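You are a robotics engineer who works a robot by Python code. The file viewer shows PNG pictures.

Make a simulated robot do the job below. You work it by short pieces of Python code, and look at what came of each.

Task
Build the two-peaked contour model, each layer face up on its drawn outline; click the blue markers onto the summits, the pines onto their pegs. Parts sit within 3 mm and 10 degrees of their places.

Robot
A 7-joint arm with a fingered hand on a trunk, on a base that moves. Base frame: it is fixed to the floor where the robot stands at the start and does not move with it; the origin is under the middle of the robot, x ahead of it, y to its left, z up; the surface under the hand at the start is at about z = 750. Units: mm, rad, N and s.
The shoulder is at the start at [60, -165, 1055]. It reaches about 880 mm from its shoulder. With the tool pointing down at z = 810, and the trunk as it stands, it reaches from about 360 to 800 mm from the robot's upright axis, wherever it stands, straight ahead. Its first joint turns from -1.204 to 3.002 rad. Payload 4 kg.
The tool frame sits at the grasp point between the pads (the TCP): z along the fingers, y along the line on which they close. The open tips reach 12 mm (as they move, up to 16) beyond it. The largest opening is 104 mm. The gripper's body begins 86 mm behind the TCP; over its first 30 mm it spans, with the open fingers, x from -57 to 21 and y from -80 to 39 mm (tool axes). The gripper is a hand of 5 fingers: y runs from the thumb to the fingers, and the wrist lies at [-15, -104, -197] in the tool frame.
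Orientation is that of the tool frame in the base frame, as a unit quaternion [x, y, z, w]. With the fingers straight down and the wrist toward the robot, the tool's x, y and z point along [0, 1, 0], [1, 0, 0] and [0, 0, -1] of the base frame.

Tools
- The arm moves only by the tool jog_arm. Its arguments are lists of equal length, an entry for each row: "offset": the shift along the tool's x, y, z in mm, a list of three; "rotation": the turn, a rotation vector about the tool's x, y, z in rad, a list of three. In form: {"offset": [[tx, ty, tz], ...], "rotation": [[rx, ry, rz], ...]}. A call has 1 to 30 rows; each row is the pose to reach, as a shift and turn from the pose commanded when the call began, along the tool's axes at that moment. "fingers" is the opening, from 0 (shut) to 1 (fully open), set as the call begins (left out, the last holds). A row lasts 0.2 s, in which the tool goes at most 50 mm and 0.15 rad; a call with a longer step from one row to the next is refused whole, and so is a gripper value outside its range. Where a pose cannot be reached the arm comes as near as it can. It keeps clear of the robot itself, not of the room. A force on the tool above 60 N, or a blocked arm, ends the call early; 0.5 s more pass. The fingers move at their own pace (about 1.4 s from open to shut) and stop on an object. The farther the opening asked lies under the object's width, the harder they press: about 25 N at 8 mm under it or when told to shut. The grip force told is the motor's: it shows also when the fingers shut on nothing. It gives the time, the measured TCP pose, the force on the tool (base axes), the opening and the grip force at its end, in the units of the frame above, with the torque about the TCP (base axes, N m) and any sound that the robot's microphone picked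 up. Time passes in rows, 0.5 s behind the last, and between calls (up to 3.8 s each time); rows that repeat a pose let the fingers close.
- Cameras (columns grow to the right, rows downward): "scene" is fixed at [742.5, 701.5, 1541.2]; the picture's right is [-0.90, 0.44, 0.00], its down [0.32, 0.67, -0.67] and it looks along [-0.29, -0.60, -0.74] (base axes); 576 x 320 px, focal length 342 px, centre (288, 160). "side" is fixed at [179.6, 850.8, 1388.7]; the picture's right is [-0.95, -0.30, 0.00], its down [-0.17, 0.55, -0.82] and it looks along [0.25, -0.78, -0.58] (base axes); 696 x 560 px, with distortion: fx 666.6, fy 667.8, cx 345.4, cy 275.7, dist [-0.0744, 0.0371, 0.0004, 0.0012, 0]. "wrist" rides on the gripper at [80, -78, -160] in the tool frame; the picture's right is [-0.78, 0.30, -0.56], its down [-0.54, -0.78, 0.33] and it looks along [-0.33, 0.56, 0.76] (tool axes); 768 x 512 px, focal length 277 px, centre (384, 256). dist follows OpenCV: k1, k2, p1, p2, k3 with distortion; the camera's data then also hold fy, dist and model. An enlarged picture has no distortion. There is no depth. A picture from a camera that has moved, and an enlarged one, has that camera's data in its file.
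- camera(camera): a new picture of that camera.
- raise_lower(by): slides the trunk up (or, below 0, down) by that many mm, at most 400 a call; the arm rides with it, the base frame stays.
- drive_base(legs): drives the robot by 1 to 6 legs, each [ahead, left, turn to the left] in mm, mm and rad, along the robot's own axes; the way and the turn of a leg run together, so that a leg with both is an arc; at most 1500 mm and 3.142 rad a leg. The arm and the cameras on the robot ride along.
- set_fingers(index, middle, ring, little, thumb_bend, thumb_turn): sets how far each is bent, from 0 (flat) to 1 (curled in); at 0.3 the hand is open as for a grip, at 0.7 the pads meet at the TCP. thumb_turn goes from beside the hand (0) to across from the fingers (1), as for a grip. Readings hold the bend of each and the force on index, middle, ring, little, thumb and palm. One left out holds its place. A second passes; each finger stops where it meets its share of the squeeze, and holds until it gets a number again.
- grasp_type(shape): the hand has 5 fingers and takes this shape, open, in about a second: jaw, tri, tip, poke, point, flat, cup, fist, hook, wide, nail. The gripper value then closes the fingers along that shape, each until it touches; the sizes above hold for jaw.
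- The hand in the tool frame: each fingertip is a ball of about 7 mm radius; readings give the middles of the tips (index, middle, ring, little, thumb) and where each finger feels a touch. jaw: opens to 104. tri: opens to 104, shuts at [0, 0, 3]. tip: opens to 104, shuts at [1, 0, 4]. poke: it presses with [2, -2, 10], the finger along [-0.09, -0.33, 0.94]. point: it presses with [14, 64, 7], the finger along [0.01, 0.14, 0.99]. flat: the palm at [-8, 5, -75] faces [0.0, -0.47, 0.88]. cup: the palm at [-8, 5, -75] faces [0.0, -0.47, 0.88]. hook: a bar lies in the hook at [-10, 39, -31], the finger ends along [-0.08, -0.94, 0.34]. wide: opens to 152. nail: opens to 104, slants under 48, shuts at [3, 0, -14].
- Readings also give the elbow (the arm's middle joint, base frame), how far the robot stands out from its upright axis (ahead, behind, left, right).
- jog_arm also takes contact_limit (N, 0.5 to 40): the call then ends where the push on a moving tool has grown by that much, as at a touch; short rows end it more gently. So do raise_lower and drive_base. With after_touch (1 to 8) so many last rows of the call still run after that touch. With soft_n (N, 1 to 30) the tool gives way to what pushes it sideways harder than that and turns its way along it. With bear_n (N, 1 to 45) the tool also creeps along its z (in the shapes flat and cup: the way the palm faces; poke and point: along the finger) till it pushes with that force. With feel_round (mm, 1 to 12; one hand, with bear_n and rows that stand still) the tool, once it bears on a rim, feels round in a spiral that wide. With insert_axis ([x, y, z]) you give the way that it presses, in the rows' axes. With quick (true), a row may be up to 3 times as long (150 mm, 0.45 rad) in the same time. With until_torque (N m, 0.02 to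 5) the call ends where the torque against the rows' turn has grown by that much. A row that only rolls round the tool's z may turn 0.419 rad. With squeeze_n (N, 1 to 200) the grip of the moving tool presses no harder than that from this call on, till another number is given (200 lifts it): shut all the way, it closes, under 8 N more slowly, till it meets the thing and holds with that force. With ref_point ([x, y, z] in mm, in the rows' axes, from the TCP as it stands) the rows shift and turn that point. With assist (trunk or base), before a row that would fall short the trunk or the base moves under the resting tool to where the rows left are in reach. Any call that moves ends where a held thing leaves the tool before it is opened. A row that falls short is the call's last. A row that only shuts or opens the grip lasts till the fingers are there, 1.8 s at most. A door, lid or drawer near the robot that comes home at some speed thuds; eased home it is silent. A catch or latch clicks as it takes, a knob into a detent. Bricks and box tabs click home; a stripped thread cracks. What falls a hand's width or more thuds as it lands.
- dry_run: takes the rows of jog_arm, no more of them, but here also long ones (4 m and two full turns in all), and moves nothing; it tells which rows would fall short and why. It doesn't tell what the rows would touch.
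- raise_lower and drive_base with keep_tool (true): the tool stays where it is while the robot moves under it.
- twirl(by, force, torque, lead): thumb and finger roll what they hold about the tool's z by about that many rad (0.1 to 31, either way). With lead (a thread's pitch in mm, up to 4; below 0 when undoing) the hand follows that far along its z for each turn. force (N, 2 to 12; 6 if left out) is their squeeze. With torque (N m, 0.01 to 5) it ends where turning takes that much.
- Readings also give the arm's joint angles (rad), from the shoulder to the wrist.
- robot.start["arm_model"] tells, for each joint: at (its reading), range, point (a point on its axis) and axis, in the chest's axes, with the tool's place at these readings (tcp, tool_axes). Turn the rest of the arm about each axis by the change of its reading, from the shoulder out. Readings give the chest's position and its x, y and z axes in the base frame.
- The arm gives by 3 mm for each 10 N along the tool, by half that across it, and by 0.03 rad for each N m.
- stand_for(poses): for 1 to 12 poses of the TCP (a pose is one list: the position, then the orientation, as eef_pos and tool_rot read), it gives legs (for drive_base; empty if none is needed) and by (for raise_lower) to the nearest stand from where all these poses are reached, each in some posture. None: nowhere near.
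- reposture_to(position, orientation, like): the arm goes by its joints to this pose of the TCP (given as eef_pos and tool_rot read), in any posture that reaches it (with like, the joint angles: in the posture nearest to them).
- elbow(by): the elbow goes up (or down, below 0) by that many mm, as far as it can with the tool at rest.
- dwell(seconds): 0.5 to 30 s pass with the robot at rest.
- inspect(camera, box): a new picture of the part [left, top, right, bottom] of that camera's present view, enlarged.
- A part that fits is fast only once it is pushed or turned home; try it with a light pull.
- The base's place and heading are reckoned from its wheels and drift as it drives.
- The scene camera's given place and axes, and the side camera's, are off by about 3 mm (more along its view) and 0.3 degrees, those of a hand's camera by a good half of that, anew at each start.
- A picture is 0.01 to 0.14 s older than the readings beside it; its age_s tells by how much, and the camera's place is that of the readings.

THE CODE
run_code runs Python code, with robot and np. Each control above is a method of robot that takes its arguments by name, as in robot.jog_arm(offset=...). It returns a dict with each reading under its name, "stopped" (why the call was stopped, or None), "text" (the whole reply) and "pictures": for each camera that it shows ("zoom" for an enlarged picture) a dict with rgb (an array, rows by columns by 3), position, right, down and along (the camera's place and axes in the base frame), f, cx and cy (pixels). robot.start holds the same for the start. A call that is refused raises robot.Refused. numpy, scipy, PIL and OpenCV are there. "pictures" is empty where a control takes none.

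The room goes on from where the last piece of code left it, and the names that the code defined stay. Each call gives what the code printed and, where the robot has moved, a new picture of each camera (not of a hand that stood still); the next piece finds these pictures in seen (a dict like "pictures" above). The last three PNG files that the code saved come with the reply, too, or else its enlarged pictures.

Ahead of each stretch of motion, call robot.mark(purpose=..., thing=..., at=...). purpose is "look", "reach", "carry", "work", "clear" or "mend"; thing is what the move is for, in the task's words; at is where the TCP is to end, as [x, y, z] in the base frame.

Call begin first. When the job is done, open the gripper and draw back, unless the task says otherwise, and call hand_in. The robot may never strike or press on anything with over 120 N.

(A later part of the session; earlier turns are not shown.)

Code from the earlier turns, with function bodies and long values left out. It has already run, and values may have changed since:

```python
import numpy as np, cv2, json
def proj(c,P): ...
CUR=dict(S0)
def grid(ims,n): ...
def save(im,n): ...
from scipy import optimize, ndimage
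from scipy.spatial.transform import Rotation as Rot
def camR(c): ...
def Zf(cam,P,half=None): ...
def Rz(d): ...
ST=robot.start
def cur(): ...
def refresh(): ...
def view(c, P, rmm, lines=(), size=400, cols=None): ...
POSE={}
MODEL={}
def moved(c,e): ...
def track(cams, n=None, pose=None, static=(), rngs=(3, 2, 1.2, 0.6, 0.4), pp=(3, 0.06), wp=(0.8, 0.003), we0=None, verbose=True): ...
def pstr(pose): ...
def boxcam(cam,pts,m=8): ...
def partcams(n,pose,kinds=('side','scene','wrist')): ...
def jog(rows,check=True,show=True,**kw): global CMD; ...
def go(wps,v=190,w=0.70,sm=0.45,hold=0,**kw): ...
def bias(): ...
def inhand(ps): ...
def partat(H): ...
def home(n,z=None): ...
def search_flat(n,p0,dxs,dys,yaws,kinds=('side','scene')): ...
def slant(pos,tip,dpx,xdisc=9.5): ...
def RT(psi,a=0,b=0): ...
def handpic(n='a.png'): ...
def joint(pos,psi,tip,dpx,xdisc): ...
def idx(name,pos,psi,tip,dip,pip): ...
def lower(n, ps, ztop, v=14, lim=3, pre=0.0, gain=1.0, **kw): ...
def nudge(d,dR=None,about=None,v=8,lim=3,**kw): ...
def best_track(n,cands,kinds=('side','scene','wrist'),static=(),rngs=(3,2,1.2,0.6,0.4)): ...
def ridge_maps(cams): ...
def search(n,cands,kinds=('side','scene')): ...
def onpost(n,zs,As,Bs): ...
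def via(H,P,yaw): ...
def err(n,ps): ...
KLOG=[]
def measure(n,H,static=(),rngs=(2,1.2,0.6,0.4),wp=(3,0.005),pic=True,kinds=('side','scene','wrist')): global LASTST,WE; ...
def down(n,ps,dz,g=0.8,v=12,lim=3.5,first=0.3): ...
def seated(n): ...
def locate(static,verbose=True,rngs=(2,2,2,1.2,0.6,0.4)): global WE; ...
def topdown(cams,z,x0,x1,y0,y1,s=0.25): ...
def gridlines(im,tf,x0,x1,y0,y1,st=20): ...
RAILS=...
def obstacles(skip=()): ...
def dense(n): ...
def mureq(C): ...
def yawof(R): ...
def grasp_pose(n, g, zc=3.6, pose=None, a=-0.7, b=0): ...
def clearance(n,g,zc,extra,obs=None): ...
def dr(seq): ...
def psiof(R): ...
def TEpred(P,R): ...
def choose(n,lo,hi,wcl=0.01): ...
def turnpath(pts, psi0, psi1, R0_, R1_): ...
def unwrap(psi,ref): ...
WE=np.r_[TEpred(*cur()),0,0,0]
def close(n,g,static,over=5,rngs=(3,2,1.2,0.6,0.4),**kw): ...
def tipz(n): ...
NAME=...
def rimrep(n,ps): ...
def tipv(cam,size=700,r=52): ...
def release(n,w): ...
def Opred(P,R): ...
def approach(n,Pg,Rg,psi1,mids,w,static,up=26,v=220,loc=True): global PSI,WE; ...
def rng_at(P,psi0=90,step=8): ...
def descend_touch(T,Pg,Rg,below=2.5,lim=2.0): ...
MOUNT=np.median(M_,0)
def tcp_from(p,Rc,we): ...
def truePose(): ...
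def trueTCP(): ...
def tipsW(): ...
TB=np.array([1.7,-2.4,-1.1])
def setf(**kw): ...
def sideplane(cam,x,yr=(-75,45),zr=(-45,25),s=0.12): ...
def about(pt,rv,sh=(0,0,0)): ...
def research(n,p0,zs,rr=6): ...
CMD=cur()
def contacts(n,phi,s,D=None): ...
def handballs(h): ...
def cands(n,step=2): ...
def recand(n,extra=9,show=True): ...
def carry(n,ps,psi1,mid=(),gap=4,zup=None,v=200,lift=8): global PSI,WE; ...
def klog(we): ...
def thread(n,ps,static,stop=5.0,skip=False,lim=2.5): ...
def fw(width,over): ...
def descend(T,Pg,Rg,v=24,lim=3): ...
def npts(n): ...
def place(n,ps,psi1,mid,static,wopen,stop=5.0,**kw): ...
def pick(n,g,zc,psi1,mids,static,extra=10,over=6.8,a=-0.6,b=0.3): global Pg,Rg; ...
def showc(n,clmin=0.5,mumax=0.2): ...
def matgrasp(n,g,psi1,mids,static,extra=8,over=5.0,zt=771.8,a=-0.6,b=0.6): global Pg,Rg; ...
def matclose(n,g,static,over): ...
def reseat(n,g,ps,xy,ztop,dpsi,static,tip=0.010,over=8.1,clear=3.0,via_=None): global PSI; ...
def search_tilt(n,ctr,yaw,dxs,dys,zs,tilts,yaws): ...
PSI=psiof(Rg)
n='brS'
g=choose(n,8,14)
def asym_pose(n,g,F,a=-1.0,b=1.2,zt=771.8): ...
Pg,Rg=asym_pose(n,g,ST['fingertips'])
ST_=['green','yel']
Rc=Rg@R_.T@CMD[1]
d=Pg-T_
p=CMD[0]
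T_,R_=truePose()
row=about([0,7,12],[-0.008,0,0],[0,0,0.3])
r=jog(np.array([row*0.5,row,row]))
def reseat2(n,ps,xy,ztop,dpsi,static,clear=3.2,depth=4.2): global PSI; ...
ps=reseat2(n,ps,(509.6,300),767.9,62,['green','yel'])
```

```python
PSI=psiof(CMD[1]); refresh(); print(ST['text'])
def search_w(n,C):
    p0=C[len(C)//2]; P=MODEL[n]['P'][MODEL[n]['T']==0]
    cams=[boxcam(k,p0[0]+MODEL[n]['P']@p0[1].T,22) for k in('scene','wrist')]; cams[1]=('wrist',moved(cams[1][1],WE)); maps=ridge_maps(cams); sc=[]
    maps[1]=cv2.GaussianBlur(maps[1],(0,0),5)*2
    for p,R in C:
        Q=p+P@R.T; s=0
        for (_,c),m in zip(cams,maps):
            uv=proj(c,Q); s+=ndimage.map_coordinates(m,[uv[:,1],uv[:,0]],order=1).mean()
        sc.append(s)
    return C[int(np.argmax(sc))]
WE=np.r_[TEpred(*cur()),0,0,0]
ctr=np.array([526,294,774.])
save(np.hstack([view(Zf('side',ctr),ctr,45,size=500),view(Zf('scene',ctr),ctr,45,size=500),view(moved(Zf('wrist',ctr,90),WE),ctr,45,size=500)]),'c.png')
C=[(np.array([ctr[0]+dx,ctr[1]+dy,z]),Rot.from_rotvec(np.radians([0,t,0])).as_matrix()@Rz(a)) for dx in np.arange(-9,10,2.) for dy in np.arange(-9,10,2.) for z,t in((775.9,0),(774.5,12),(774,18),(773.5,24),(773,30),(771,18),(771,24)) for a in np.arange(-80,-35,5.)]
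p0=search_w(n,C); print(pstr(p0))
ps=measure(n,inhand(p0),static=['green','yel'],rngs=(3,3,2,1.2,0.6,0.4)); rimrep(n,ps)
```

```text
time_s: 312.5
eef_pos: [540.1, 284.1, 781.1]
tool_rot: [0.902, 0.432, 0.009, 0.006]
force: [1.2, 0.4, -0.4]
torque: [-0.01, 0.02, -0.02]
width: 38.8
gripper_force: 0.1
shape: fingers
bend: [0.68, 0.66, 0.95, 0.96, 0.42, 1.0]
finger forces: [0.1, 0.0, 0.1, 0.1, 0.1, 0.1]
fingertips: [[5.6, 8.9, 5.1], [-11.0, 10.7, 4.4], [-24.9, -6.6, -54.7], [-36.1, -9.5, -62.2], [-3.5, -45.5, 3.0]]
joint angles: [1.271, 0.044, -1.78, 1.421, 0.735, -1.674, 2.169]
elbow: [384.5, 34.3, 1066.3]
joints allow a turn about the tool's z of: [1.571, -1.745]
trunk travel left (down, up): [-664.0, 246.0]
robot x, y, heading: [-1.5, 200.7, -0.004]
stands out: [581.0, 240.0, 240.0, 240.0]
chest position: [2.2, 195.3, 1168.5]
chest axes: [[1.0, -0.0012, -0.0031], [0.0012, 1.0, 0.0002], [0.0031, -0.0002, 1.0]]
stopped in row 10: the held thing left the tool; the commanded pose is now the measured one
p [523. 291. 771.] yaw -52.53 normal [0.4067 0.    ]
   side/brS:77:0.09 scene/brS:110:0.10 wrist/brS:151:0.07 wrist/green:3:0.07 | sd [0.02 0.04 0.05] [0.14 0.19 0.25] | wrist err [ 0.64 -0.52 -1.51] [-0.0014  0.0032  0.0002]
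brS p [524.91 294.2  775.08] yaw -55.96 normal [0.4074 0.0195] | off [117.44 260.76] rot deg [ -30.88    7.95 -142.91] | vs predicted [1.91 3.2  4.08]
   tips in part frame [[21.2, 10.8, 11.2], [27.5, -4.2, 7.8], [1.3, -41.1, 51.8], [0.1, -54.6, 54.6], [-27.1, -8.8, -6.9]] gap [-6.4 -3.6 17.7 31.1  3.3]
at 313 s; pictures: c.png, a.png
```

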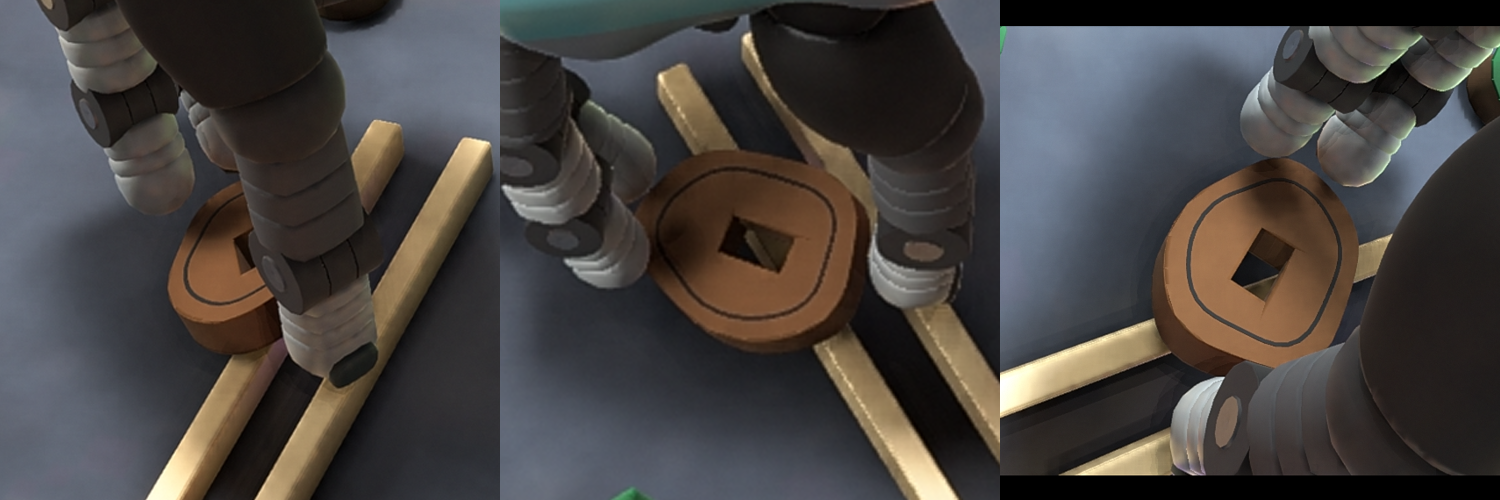

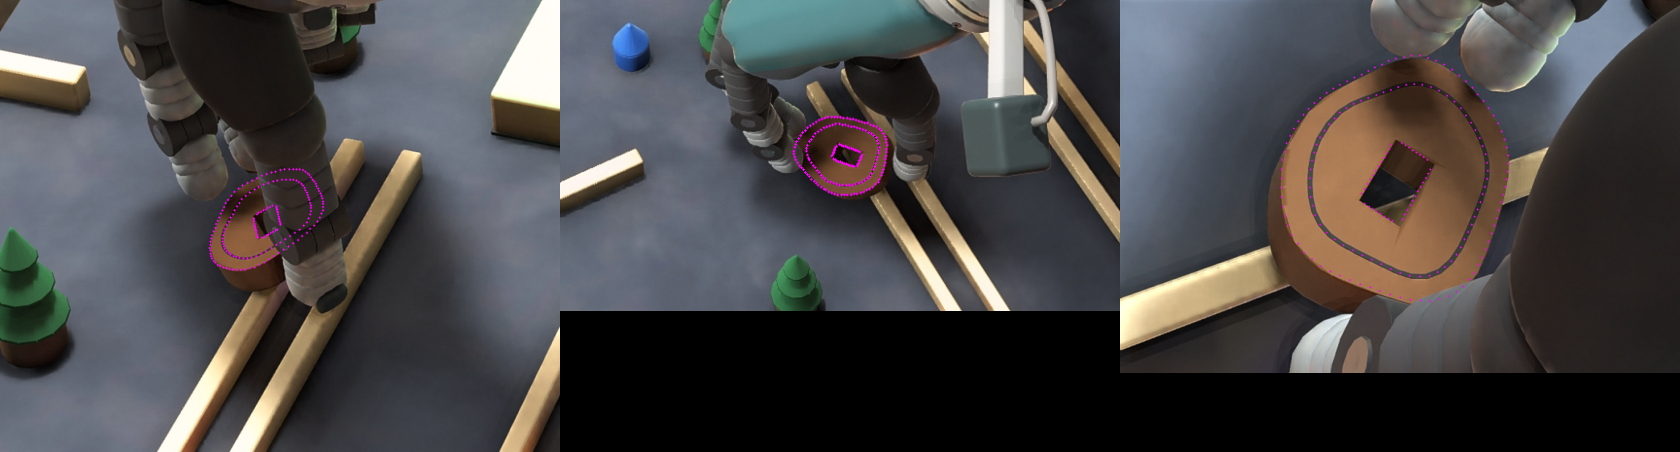

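```python
POSE[n]=ps; D=dense(n); Wt=ps[0]+np.c_[D,0*D[:,0]]@ps[1].T; Wb=Wt-8*ps[1][:,2]
j=np.argmax(Wt[:,0]); print('extreme',Wt[j],Wb[np.argmin(Wb[:,2])],'high',Wt[np.argmax(Wt[:,2])],'centroid',ps[0]+np.r_[D.mean(0),-4]@ps[1].T)
def xtouch(y,z=769.):
    q=49-(Wt[:,1]-y)**2-(Wt[:,2]-z)**2; k=q>0; return (Wt[k,0]+np.sqrt(q[k])).max()
for yc in(288,290,292,294,296): print(yc,round(xtouch(yc+8.7),1),round(xtouch(yc-8.7),1))
Rg=RT(2,-0.6,0.6); Pg=np.array([509.0,290.5,773.0])
robot.mark(purpose='mend',thing=NAME[n],at=Pg.tolist())
T_,R_=truePose(); O=T_-CMD[0]; p=CMD[0]
r=go(turnpath([(p+[0,0,19],0,70),(Pg-O+[0,0,27],0.9),(Pg-O+[0,0,10],1,60)],PSI,2,CMD[1],Rg),v=90,fingers=fw(77,0),squeeze_n=200); PSI=2
print(r['fingertips'])
ps=measure(n,inhand(ps),static=[],rngs=(2,2,1.2,0.6,0.4)); print(np.round(tipsW()[[0,1,4]],1))
```

```text
extreme [543.85867269 281.42859253 766.89235889] [540.5520837  283.99770898 759.55101637] high [507.65038389 294.80555974 782.76107411] centroid [523.92061533 293.39909898 771.15132442]
288 548.4 550.3
290 547.9 550.5
292 547.3 550.5
294 546.6 550.4
296 545.6 550.1
t 314.9 pos [510.6 288.2 782.1] psi 2.1 zax [ 0.0082  0.0143 -0.9999] F [0.3, 0.9, 0.1] w 75.8 gf 0.1 stop None {}
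   meas-cmd [-0.08 -1.44 -0.27] [0.0034 0.0019 0.0018] ff [0.0, 0.0, 0.0, 0.0, 0.0, 0.1] q [ 1.36  0.24 -1.91  1.74  0.6  -1.27  1.77]
[[8.1, 44.4, 4.2], [-8.5, 45.0, 3.8], [-24.9, -6.6, -54.7], [-36.1, -9.5, -62.2], [-0.5, -45.6, 2.8]]
   side/brS:171:0.10 scene/brS:88:0.13 wrist/brS:173:0.06 | sd [0.03 0.05 0.05] [0.11 0.14 0.26] | wrist err [ 0.48  0.37 -0.03] [-0.0032  0.0018 -0.0002]
brS p [528.92 291.2  773.71] yaw -57.16 normal [0.333  0.0131] | off [122.05 257.81] rot deg [ -25.29    6.26 -145.87] | vs predicted [ 4.02 -3.   -1.36]
[[553.4 299.5 779.2]
 [554.6 282.9 779.4]
 [463.8 287.6 779.8]]
at 315 s; pictures: scene, wrist, side, a.png
```

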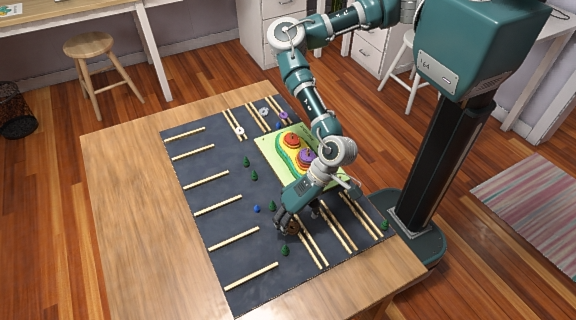

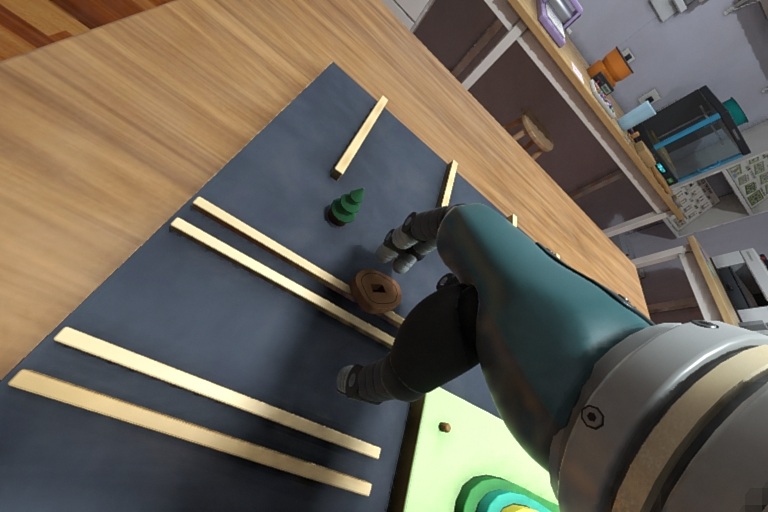

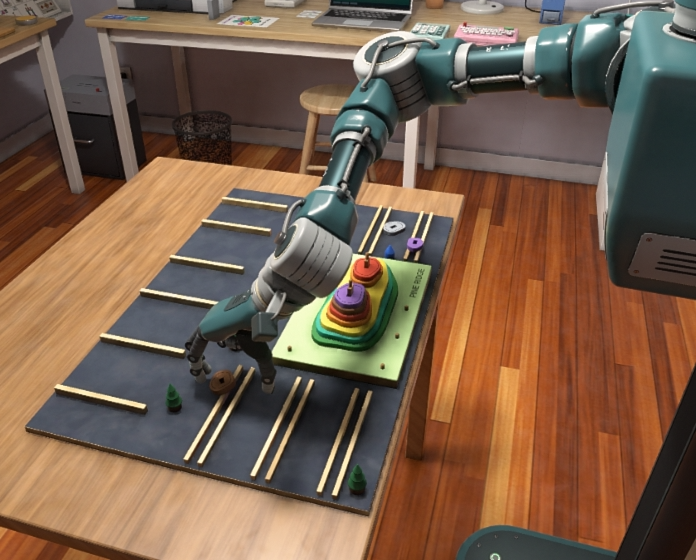

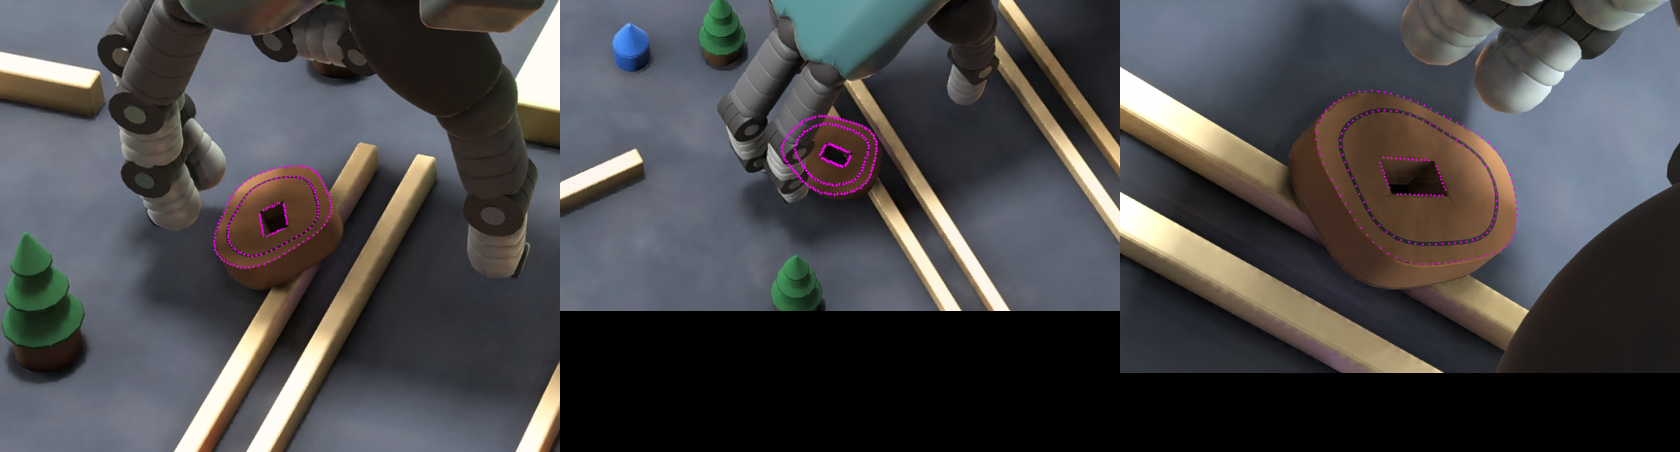

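```python
POSE[n]=ps
Rg=RT(2,17.2,0.6); TH=np.array([519.0,292.5,783.6]); Pg=TH-Rg@np.array([0,-20.4,3.1]); print(Pg,Pg+np.array([[8.7,19.1,3.9],[-8.7,19.1,3.9]])@Rg.T)
robot.mark(purpose='mend',thing=NAME[n],at=Pg.tolist())
O=trueTCP()-CMD[0]; p=CMD[0]
r=go([(p+[8,0,17],CMD[1],80),(Pg-O+[0,0,11],Rg,60)],w=0.5,sm=0.35,fingers=fw(26,0)); print(r['fingertips'])
WE=np.r_[TEpred(*cur()),0,0,0]
ps=measure(n,inhand(ps),static=[],rngs=(2,2,1.2,0.6,0.4)); print(np.round(tipsW()[[0,1,4]],1))
save(np.hstack([tipv('side',600,50),tipv('wrist',600,50)]),'c.png')
```

```text
[539.39302644 293.17965786 780.52875633] [[556.1971223  302.51216039 771.24238141]
 [556.75049239 285.12183306 771.06832106]]
t 316.7 pos [540.3 291.9 791.4] psi 2.09 zax [-0.2992  0.0033 -0.9542] F [0.7, -0.8, 0.8] w 24.5 gf 0.2 stop None {}
   meas-cmd [-0.46 -1.23  0.47] [0.0034 0.0035 0.0005] ff [0.1, 0.0, 0.0, 0.0, 0.0, 0.0] q [ 1.4   0.19 -1.81  1.44  1.08 -1.18  1.37]
[[7.9, 18.9, 4.2], [-9.0, 19.5, 4.0], [-24.9, -6.6, -54.7], [-35.8, -8.9, -61.9], [-0.1, -20.0, 2.8]]
   side/brS:121:0.08 scene/brS:122:0.10 wrist/brS:109:0.06 | sd [0.02 0.03 0.04] [0.13 0.16 0.22] | wrist err [-0.1   3.15 -3.54] [-0.0185 -0.0016  0.0022]
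brS p [528.89 291.2  773.77] yaw -56.86 normal [0.337  0.0184] | off [121.99 257.77] rot deg [ -25.66    6.01 -145.51] | vs predicted [-0.03 -0.    0.06]
[[555.4 301.4 780.5]
 [556.6 284.5 780.7]
 [519.  292.2 793.5]]
at 317 s; pictures: scene, wrist, side, a.png, c.png
```

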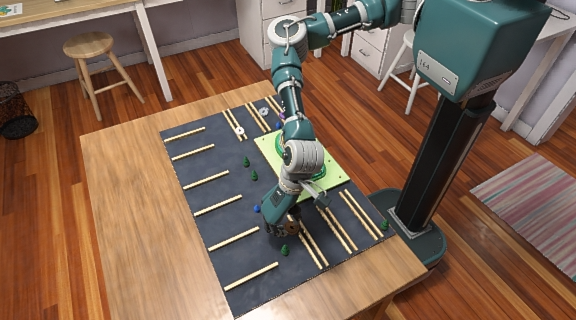

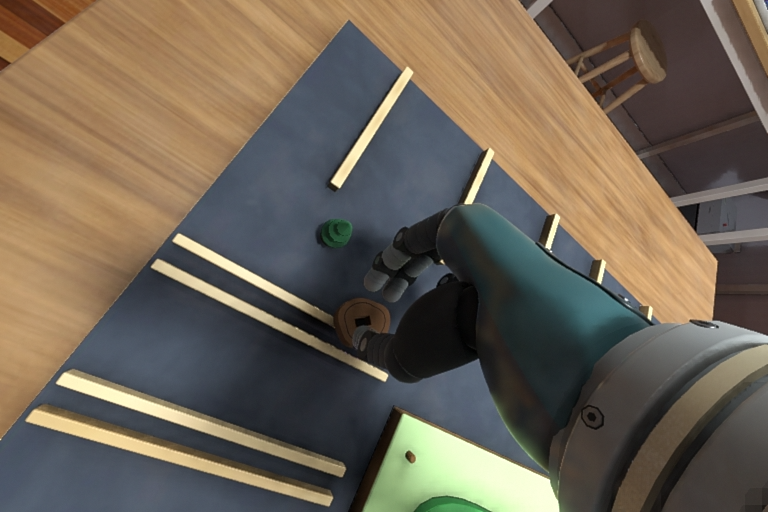

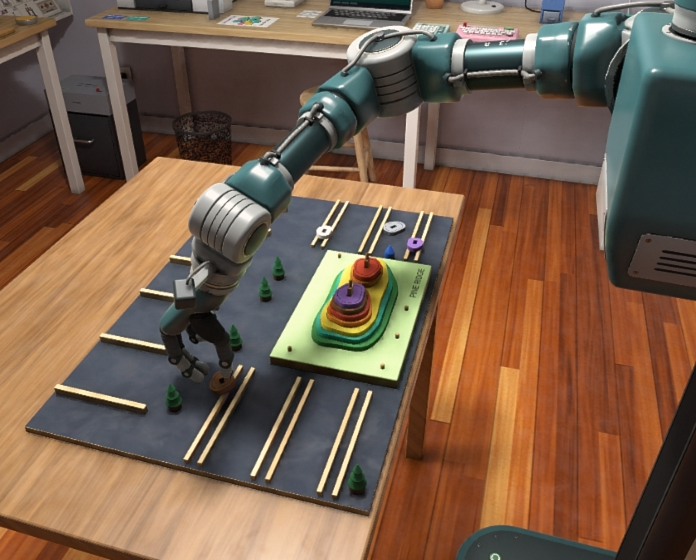

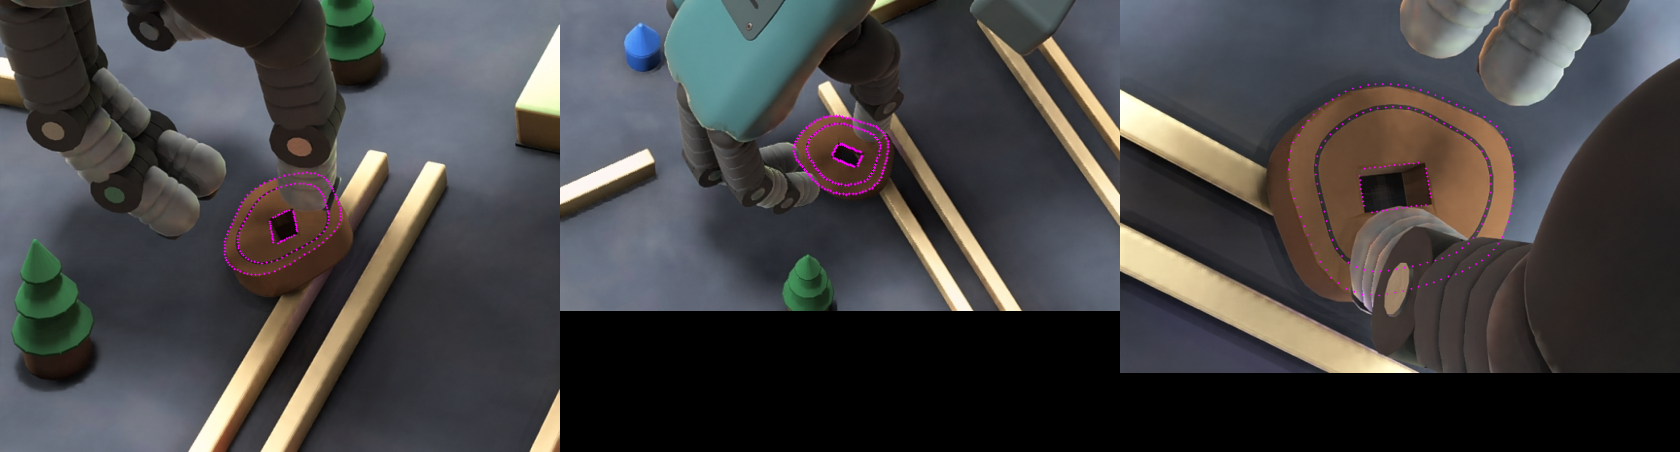

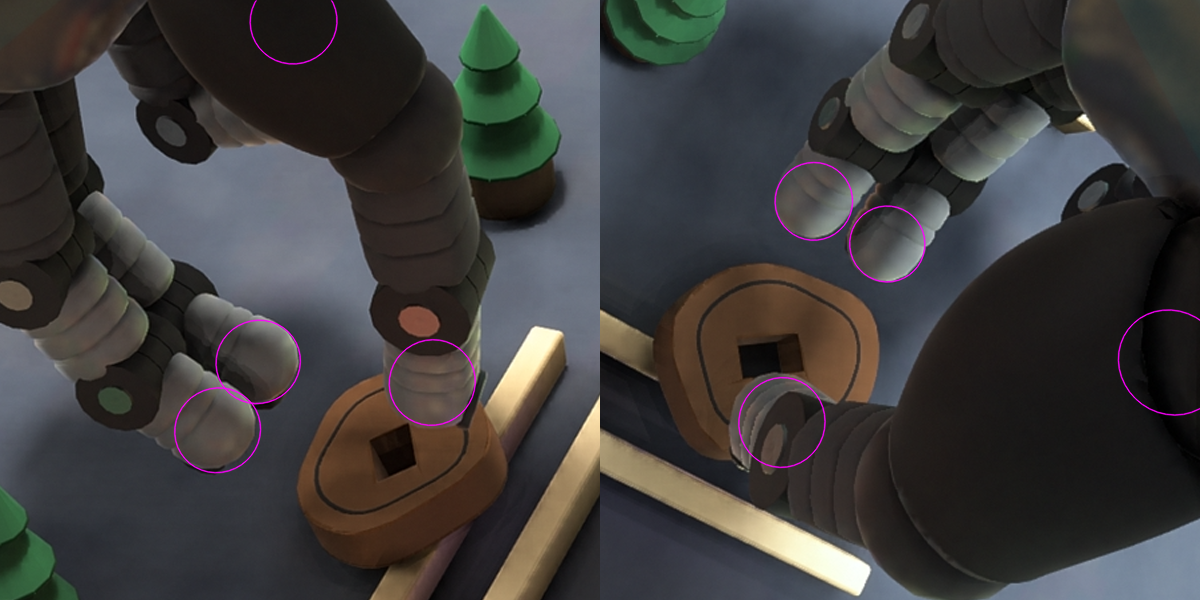

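```python
WE=np.r_[TEpred(*cur()),0,0,0]
refresh()
print(tipsW().round(1)); print(pstr(POSE['brS']))
rimrep('brS',POSE['brS'])
save(grid([tipv('side',560),tipv('scene',560),tipv('wrist',560)],3),'a.png')
D=dense('brS'); print(D.min(0),D.max(0))
W=POSE['brS'][0]+np.c_[D,np.zeros(len(D))]@POSE['brS'][1].T
print(W[::len(W)//24].round(1))
```

```text
[[555.3 301.3 782.3]
 [556.5 284.4 782.1]
 [549.7 267.5 845.7]
 [550.  256.5 853.1]
 [518.9 291.9 795.1]]
p [528.92 291.2  773.71] yaw -57.16 normal [0.333  0.0131]
   tips in part frame [[4.2, 23.8, 17.0], [18.8, 15.3, 17.0], [17.9, -17.5, 74.5], [25.9, -25.5, 81.4], [-9.7, -13.5, 16.9]] gap [-0.4 -3.5 -2.4  8.6 -9.1]
[-19.10455977 -16.58005586] [25.34935776 17.50698756]
[[542.3 270.4 769.3]
 [547.1 274.6 767.5]
 [548.  281.4 767.1]
 [546.9 287.4 767.4]
 [546.1 292.4 767.6]
 [544.7 296.9 768.1]
 [542.6 300.9 768.7]
 [539.9 304.4 769.6]
 [536.5 307.3 770.8]
 [532.4 309.3 772.2]
 [527.8 310.5 773.8]
 [523.1 309.9 775.5]
 [519.2 307.  776.9]
 [516.2 303.4 778.1]
 [513.3 299.7 779.1]
 [511.4 295.3 779.9]
 [511.5 290.4 779.9]
 [513.4 286.  779.3]
 [515.8 282.4 778.5]
 [518.4 279.2 777.6]
 [521.3 275.8 776.6]
 [524.8 272.2 775.4]
 [529.7 269.4 773.8]
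 [535.4 268.8 771.7]
 [541.3 270.  769.6]]
at 317 s; pictures: a.png
```

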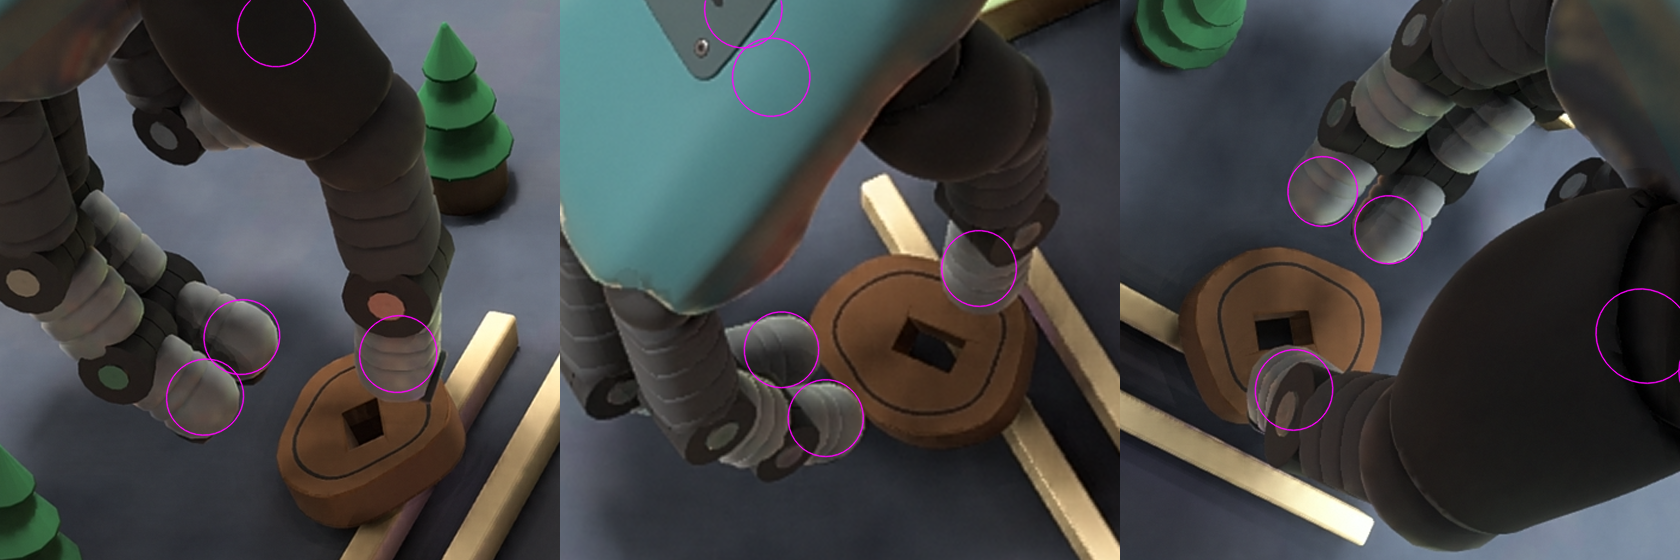

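```python
n='brS'
TW=tipsW(); dz=TW[4][2]-783.8; p=CMD[0]
robot.mark(purpose='mend',thing=NAME[n],at=(p+[-0.8,0,-dz]).tolist())
r=go([(p+[-0.4,0,-dz+5],CMD[1],16),(p+[-0.8,0,-dz],CMD[1],9)],sm=0.3,hold=2,contact_limit=3.5)
print(r.get('touch'),r.get('mean force'),r['fingertips'])
print(tipsW().round(1))
save(grid([tipv('side',560),tipv('scene',560),tipv('wrist',560)],3),'a.png')
```

```text
t 318.7 pos [539.7 292.6 779.6] psi 2.09 zax [-0.2965  0.0033 -0.955 ] F [-0.1, -0.4, 0.2] w 24.3 gf 0.0 stop None {}
   meas-cmd [-0.26 -0.53 -0.01] [0.0035 0.0007 0.0005] ff [0.1, 0.0, 0.0, 0.1, 0.2, 0.0] q [ 1.38  0.18 -1.81  1.42  1.06 -1.17  1.38]
None [0.53, -0.05, 0.13] [[7.9, 18.9, 4.2], [-9.0, 19.5, 4.0], [-24.9, -6.6, -54.7], [-35.7, -8.5, -61.7], [-0.1, -20.0, 2.8]]
[[554.4 298.9 771.2]
 [555.5 282.  771.1]
 [548.6 265.2 834.7]
 [549.2 254.4 841.8]
 [517.9 289.6 784. ]]
at 319 s; pictures: scene, wrist, side, a.png
```

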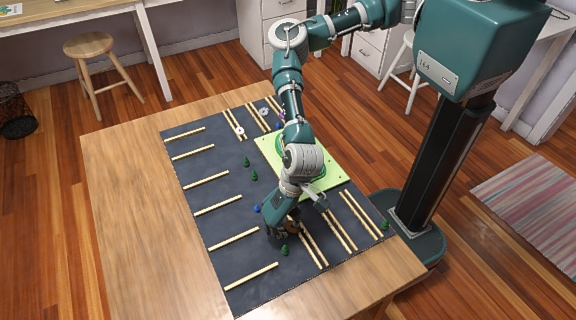

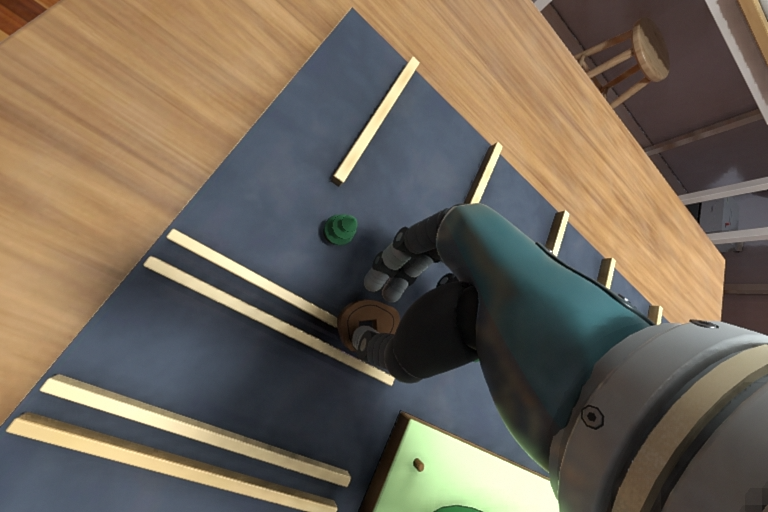

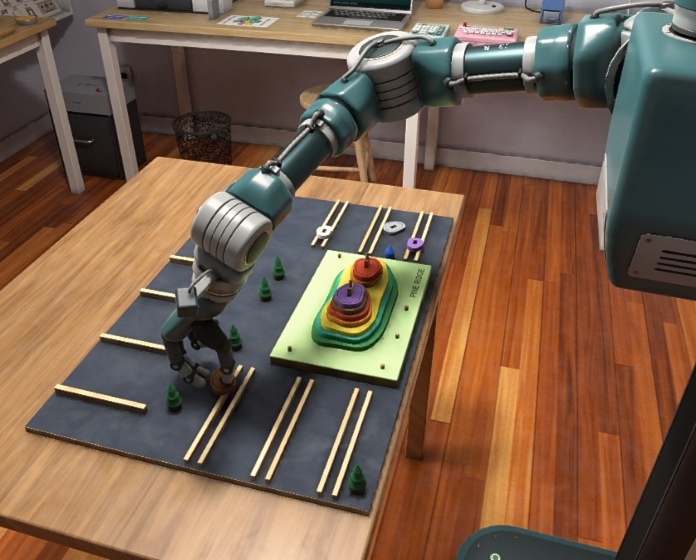

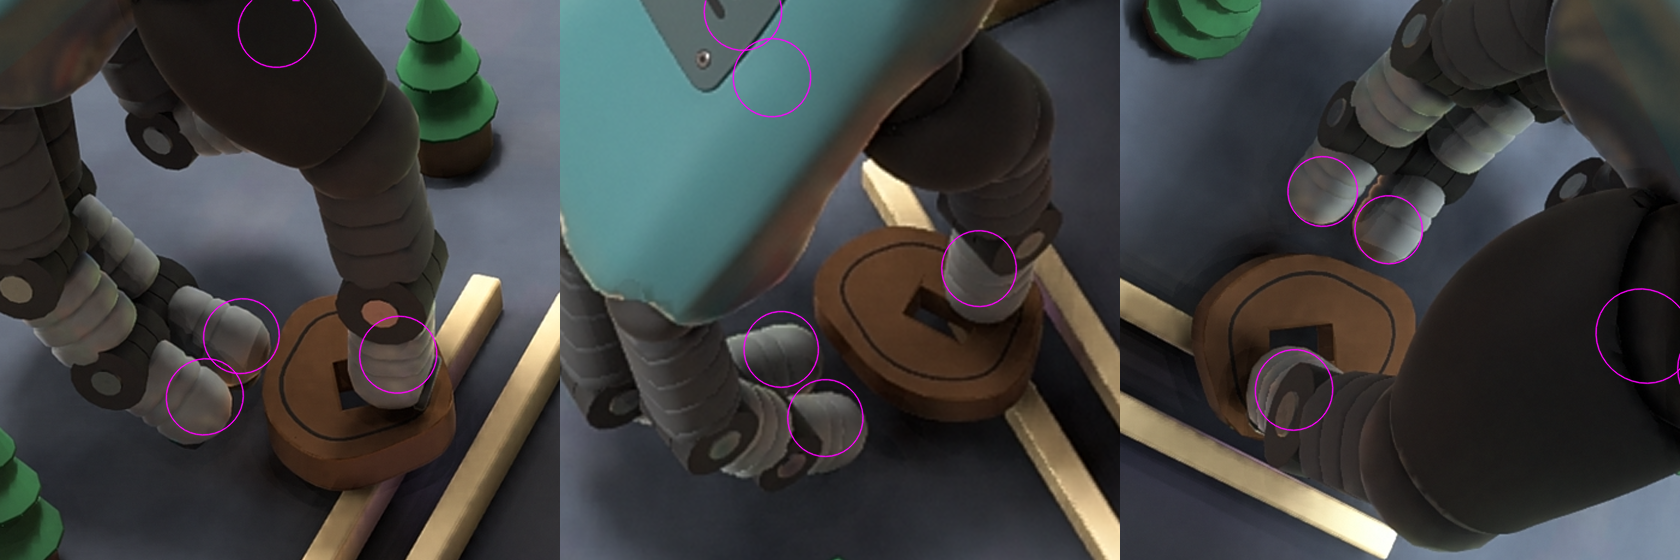

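```python
refresh(); print(WE); print(tipsW().round(1))
p0=search_tilt(n,(526,291),-57,np.arange(-3,3.1,1.5),np.arange(-3,3.1,1.5),[775,776,777],[(0,a,0) for a in (-3,0,4,8)],[-4,0,4])
ps=measure(n,inhand(p0),static=[],rngs=(3,2,1.2,0.6,0.4)); rimrep(n,ps); print(tipsW().round(1),WE)
```

```text
[ 0.27671172 -0.25843189 -0.50913315  0.          0.          0.        ]
[[554.4 298.9 771.2]
 [555.5 282.  771.1]
 [548.6 265.2 834.7]
 [549.2 254.4 841.8]
 [517.9 289.6 784. ]]
   side/brS:67:0.08 scene/brS:72:0.06 wrist/brS:85:0.04 | sd [0.03 0.04 0.07] [0.17 0.31 0.23] | wrist err [ 0.7   8.41 -8.14] [-0.0468 -0.0012  0.0044]
brS p [526.56 291.08 775.75] yaw -55.59 normal [-0.0082  0.0071] | off [122.42 257.74] rot deg [   0.45   -0.7  -147.63] | vs predicted [-0.94  0.08 -0.25]
   tips in part frame [[9.5, 28.3, -9.1], [24.1, 19.8, -8.6], [32.3, 6.4, 55.7], [41.4, 1.0, 63.2], [-3.6, -6.8, 4.3]] gap [  5.    2.8   0.4   9.1 -16.8]
[[555.3 299.2 766.8]
 [556.6 282.3 767.4]
 [549.6 268.4 831.8]
 [550.2 257.9 839.4]
 [518.9 290.3 780. ]] [ 7.03065924e-01  8.41397664e+00 -8.13838270e+00 -4.68463320e-02
 -1.18668902e-03  4.39890577e-03]
at 319 s; pictures: a.png
```

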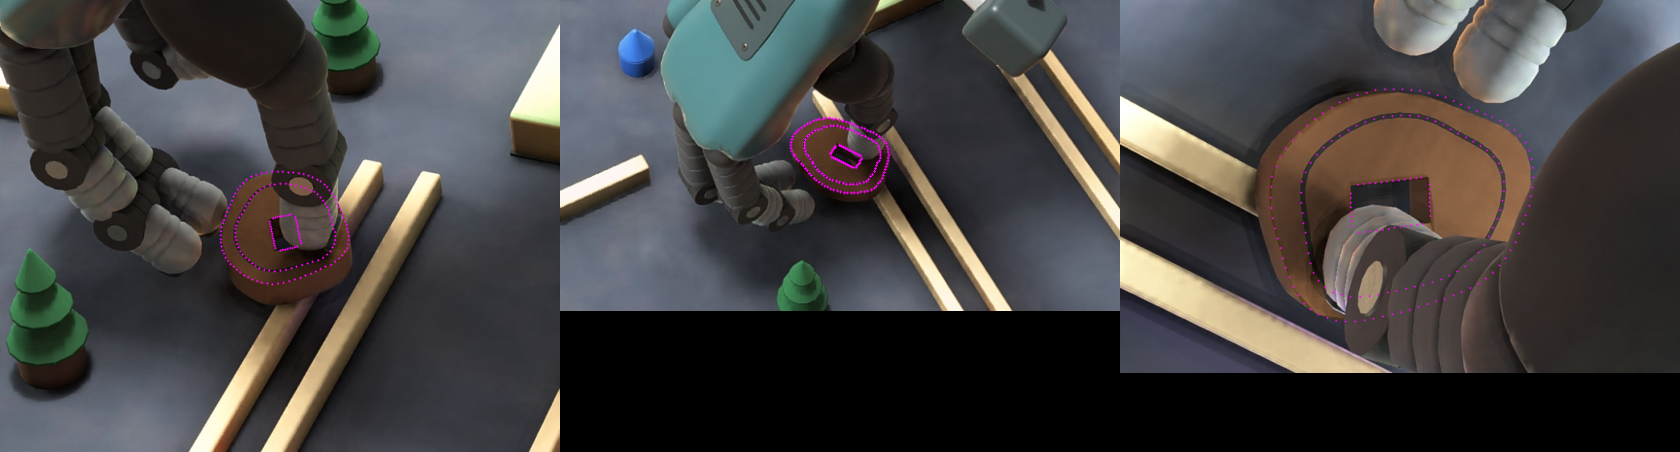

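```python
c=CUR['wrist']; print({k:v for k,v in c.items() if k!='rgb'}); print(cur()); print(TB)
print(tcp_from(c['position'],camR(c),np.zeros(6)))
for l in KLOG[-6:]: print(l['eef'],np.round(l['we'],3))
```

```text
{'position': array([509.7, 366.2, 955.8]), 'right': array([ 0.473 , -0.7662,  0.4352]), 'down': array([-0.8228, -0.5607, -0.0929]), 'along': array([ 0.3152, -0.3141, -0.8956]), 'f': 277.1, 'cx': 384.0, 'cy': 256.0, 'age_s': 0.025}
(array([539.7, 292.6, 779.6]), array([[-0.03228065,  0.95447909, -0.29652593],
       [ 0.99938799,  0.0348247 ,  0.00330007],
       [ 0.01347627, -0.29623792, -0.9550191 ]]))
[ 1.7 -2.4 -1.1]
(array([537.55191744, 290.63177108, 781.28564168]), array([[-3.25051594e-02,  9.54375581e-01, -2.96834408e-01],
       [ 9.99413035e-01,  3.42508789e-02,  6.80926641e-04],
       [ 1.08166991e-02, -2.96638043e-01, -9.54928725e-01]]), array([539.57115976, 289.01572005, 779.50490039]))
[554.52775934 264.34560777 771.12148003] [-4.37e+00 -4.24e-01 -2.20e-01 -3.00e-03 -3.00e-03  2.00e-03]
[553.43003601 264.10213811 771.49722896] [-3.326e+00 -4.500e-02 -5.800e-01 -2.000e-03 -3.000e-03  1.000e-03]
[539.09425259 282.86976925 782.05338214] [ 6.420e-01 -5.240e-01 -1.509e+00 -1.000e-03  3.000e-03  0.000e+00]
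[511.59783087 288.25489659 781.80210178] [ 0.481  0.37  -0.028 -0.003  0.002 -0.   ]
[540.53402064 291.35754501 790.54246503] [-9.800e-02  3.151e+00 -3.544e+00 -1.900e-02 -2.000e-03  2.000e-03]
[539.57115976 289.01572005 779.50490039] [ 7.030e-01  8.414e+00 -8.138e+00 -4.700e-02 -1.000e-03  4.000e-03]
at 319 s; pictures: none, as the robot has not moved
```

```python
del KLOG[-2:]
WEb=WE.copy(); c=CUR['wrist']
ims=[]
for we in (np.zeros(6),np.r_[0,3,0,0,0,0.],WEb):
    cc=moved(c,we); im=c['rgb'].copy(); im=cv2.resize(im,None,fx=2,fy=2,interpolation=cv2.INTER_CUBIC)
    for a,b in RAILS[:6]:
        q=proj(cc,np.array([[*a,767.9],[*b,767.9]]))*2+0.5; cv2.line(im,tuple(np.round(q[0]).astype(int)),tuple(np.round(q[1]).astype(int)),(255,0,255),1)
    for P in [(463.8,209.2,782.9),(572.4,341.9,804)]:
        q=proj(cc,np.array([P]))[0]*2+0.5; cv2.circle(im,tuple(np.round(q).astype(int)),2,(255,0,0),-1)
    ims.append(im[380:1000,200:950])
save(np.hstack(ims),'a.png')
r=robot.camera(camera='wrist'); print({k:v for k,v in r['pictures']['wrist'].items() if k!='rgb'}); print(r['text'][:1500]); print(MOUNT)
```

```text
{'position': array([509.7, 366.2, 955.8]), 'right': array([ 0.473 , -0.7662,  0.4352]), 'down': array([-0.8228, -0.5607, -0.0929]), 'along': array([ 0.3152, -0.3141, -0.8956]), 'f': 277.1, 'cx': 384.0, 'cy': 256.0, 'age_s': 0.025}
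taken
[  80.01687331  -78.1605093  -159.42990991]
at 319 s; pictures: none, as the robot has not moved
```

```python
save(cv2.resize(np.hstack(ims),None,fx=0.88,fy=0.88,interpolation=cv2.INTER_AREA),'b.png')
```

```text
at 319 s; pictures: b.png
```

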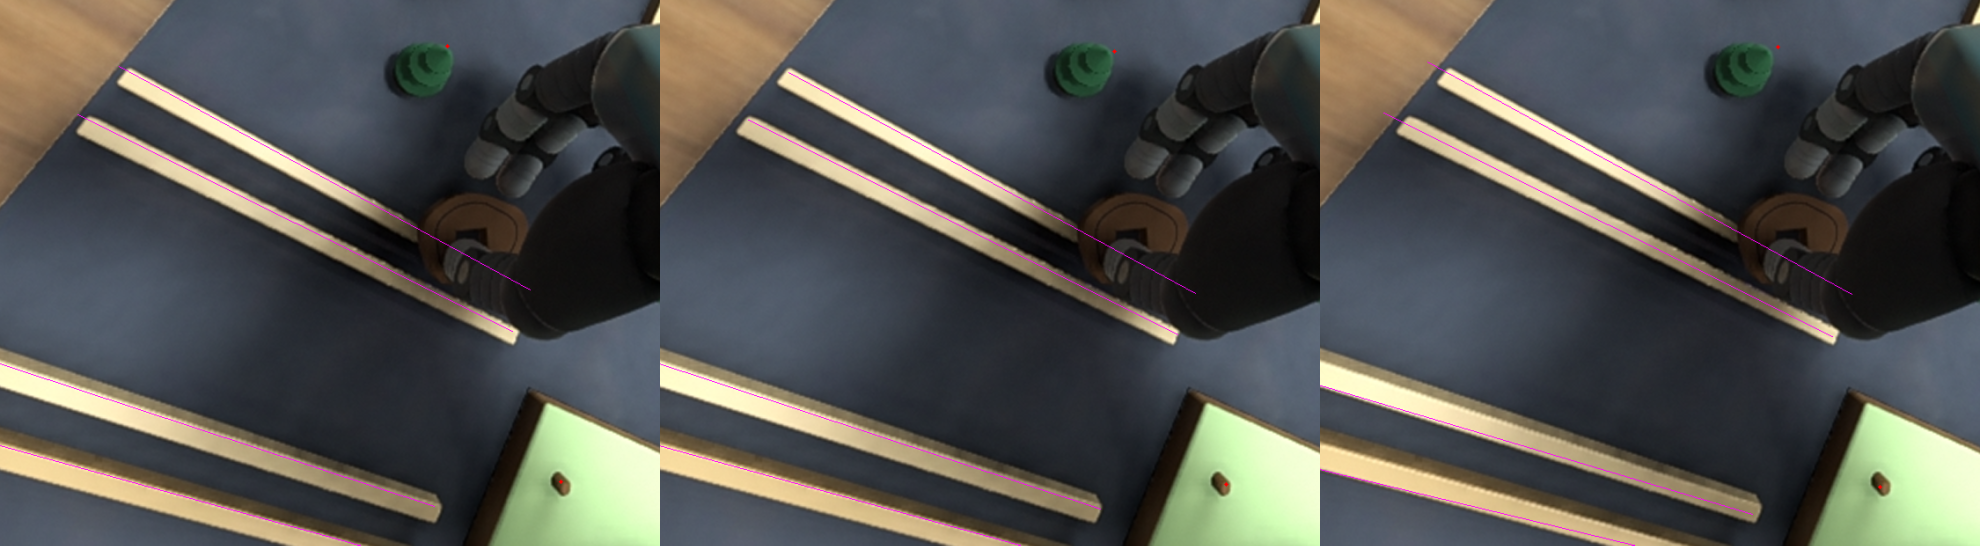

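```python
POSE[n]=ps; p=CMD[0]
robot.mark(purpose='mend',thing=NAME[n],at=(p+[-21,-0.7,0.8]).tolist())
r=go([(p+[-3,0,0.6],CMD[1],10),(p+[-21,-0.7,0.9],CMD[1],14)],sm=0.3,hold=1,contact_limit=3.5)
print(r.get('touch'),r['fingertips'])
WE=np.r_[TEpred(*cur()),0,0,0]
c=CUR['wrist']; print('cam-eef',tcp_from(c['position'],camR(c),np.zeros(6))[2]-cur()[0])
p0=search_flat(n,(np.array([509,290.5,775.9]),Rz(-55.6)),np.arange(-6,6.1,1.5),np.arange(-6,6.1,1.5),np.arange(-16,17,4))
ps,we,_=track(partcams(n,p0,('side','scene')),n,p0); print(pstr(ps)); rimrep(n,ps)
save(grid([tipv('side',560),tipv('scene',560),tipv('wrist',560)],3),'a.png')
```

```text
t 321.1 pos [519.  291.3 779.7] psi 1.94 zax [-0.2979  0.0051 -0.9546] F [-0.5, -0.6, 0.0] w 24.3 gf 0.0 stop None {}
   meas-cmd [ 0.04 -1.13 -0.81] [ 0.0044  0.0021 -0.0025] ff [0.0, 0.1, 0.0, 0.0, 0.2, 0.0] q [ 1.37  0.2  -1.82  1.51  1.03 -1.2   1.44]
None [[7.9, 18.9, 4.2], [-9.0, 19.5, 4.0], [-24.9, -6.6, -54.7], [-35.7, -8.5, -61.7], [-0.1, -20.0, 2.8]]
cam-eef [-0.19256556  0.46239806 -0.4700262 ]
search 0.2217647 3.0 0.0 -16
   side/brS:75:0.04 scene/brS:94:0.07 | sd [0.02 0.04 0.05] [0.11 0.27 0.27] | wrist err [0. 0. 0.] [0. 0. 0.]
p [511.26 290.28 775.49] yaw -68.09 normal [0.0076 0.0035]
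   tips in part frame [[-2.2, 25.0, -3.6], [13.9, 19.7, -3.8], [27.0, 6.4, 59.7], [37.3, 2.8, 66.8], [-7.2, -12.5, 8.9]] gap [  0.5  -1.5  -4.8   5.  -10.8]
at 321 s; pictures: scene, wrist, side, a.png
```

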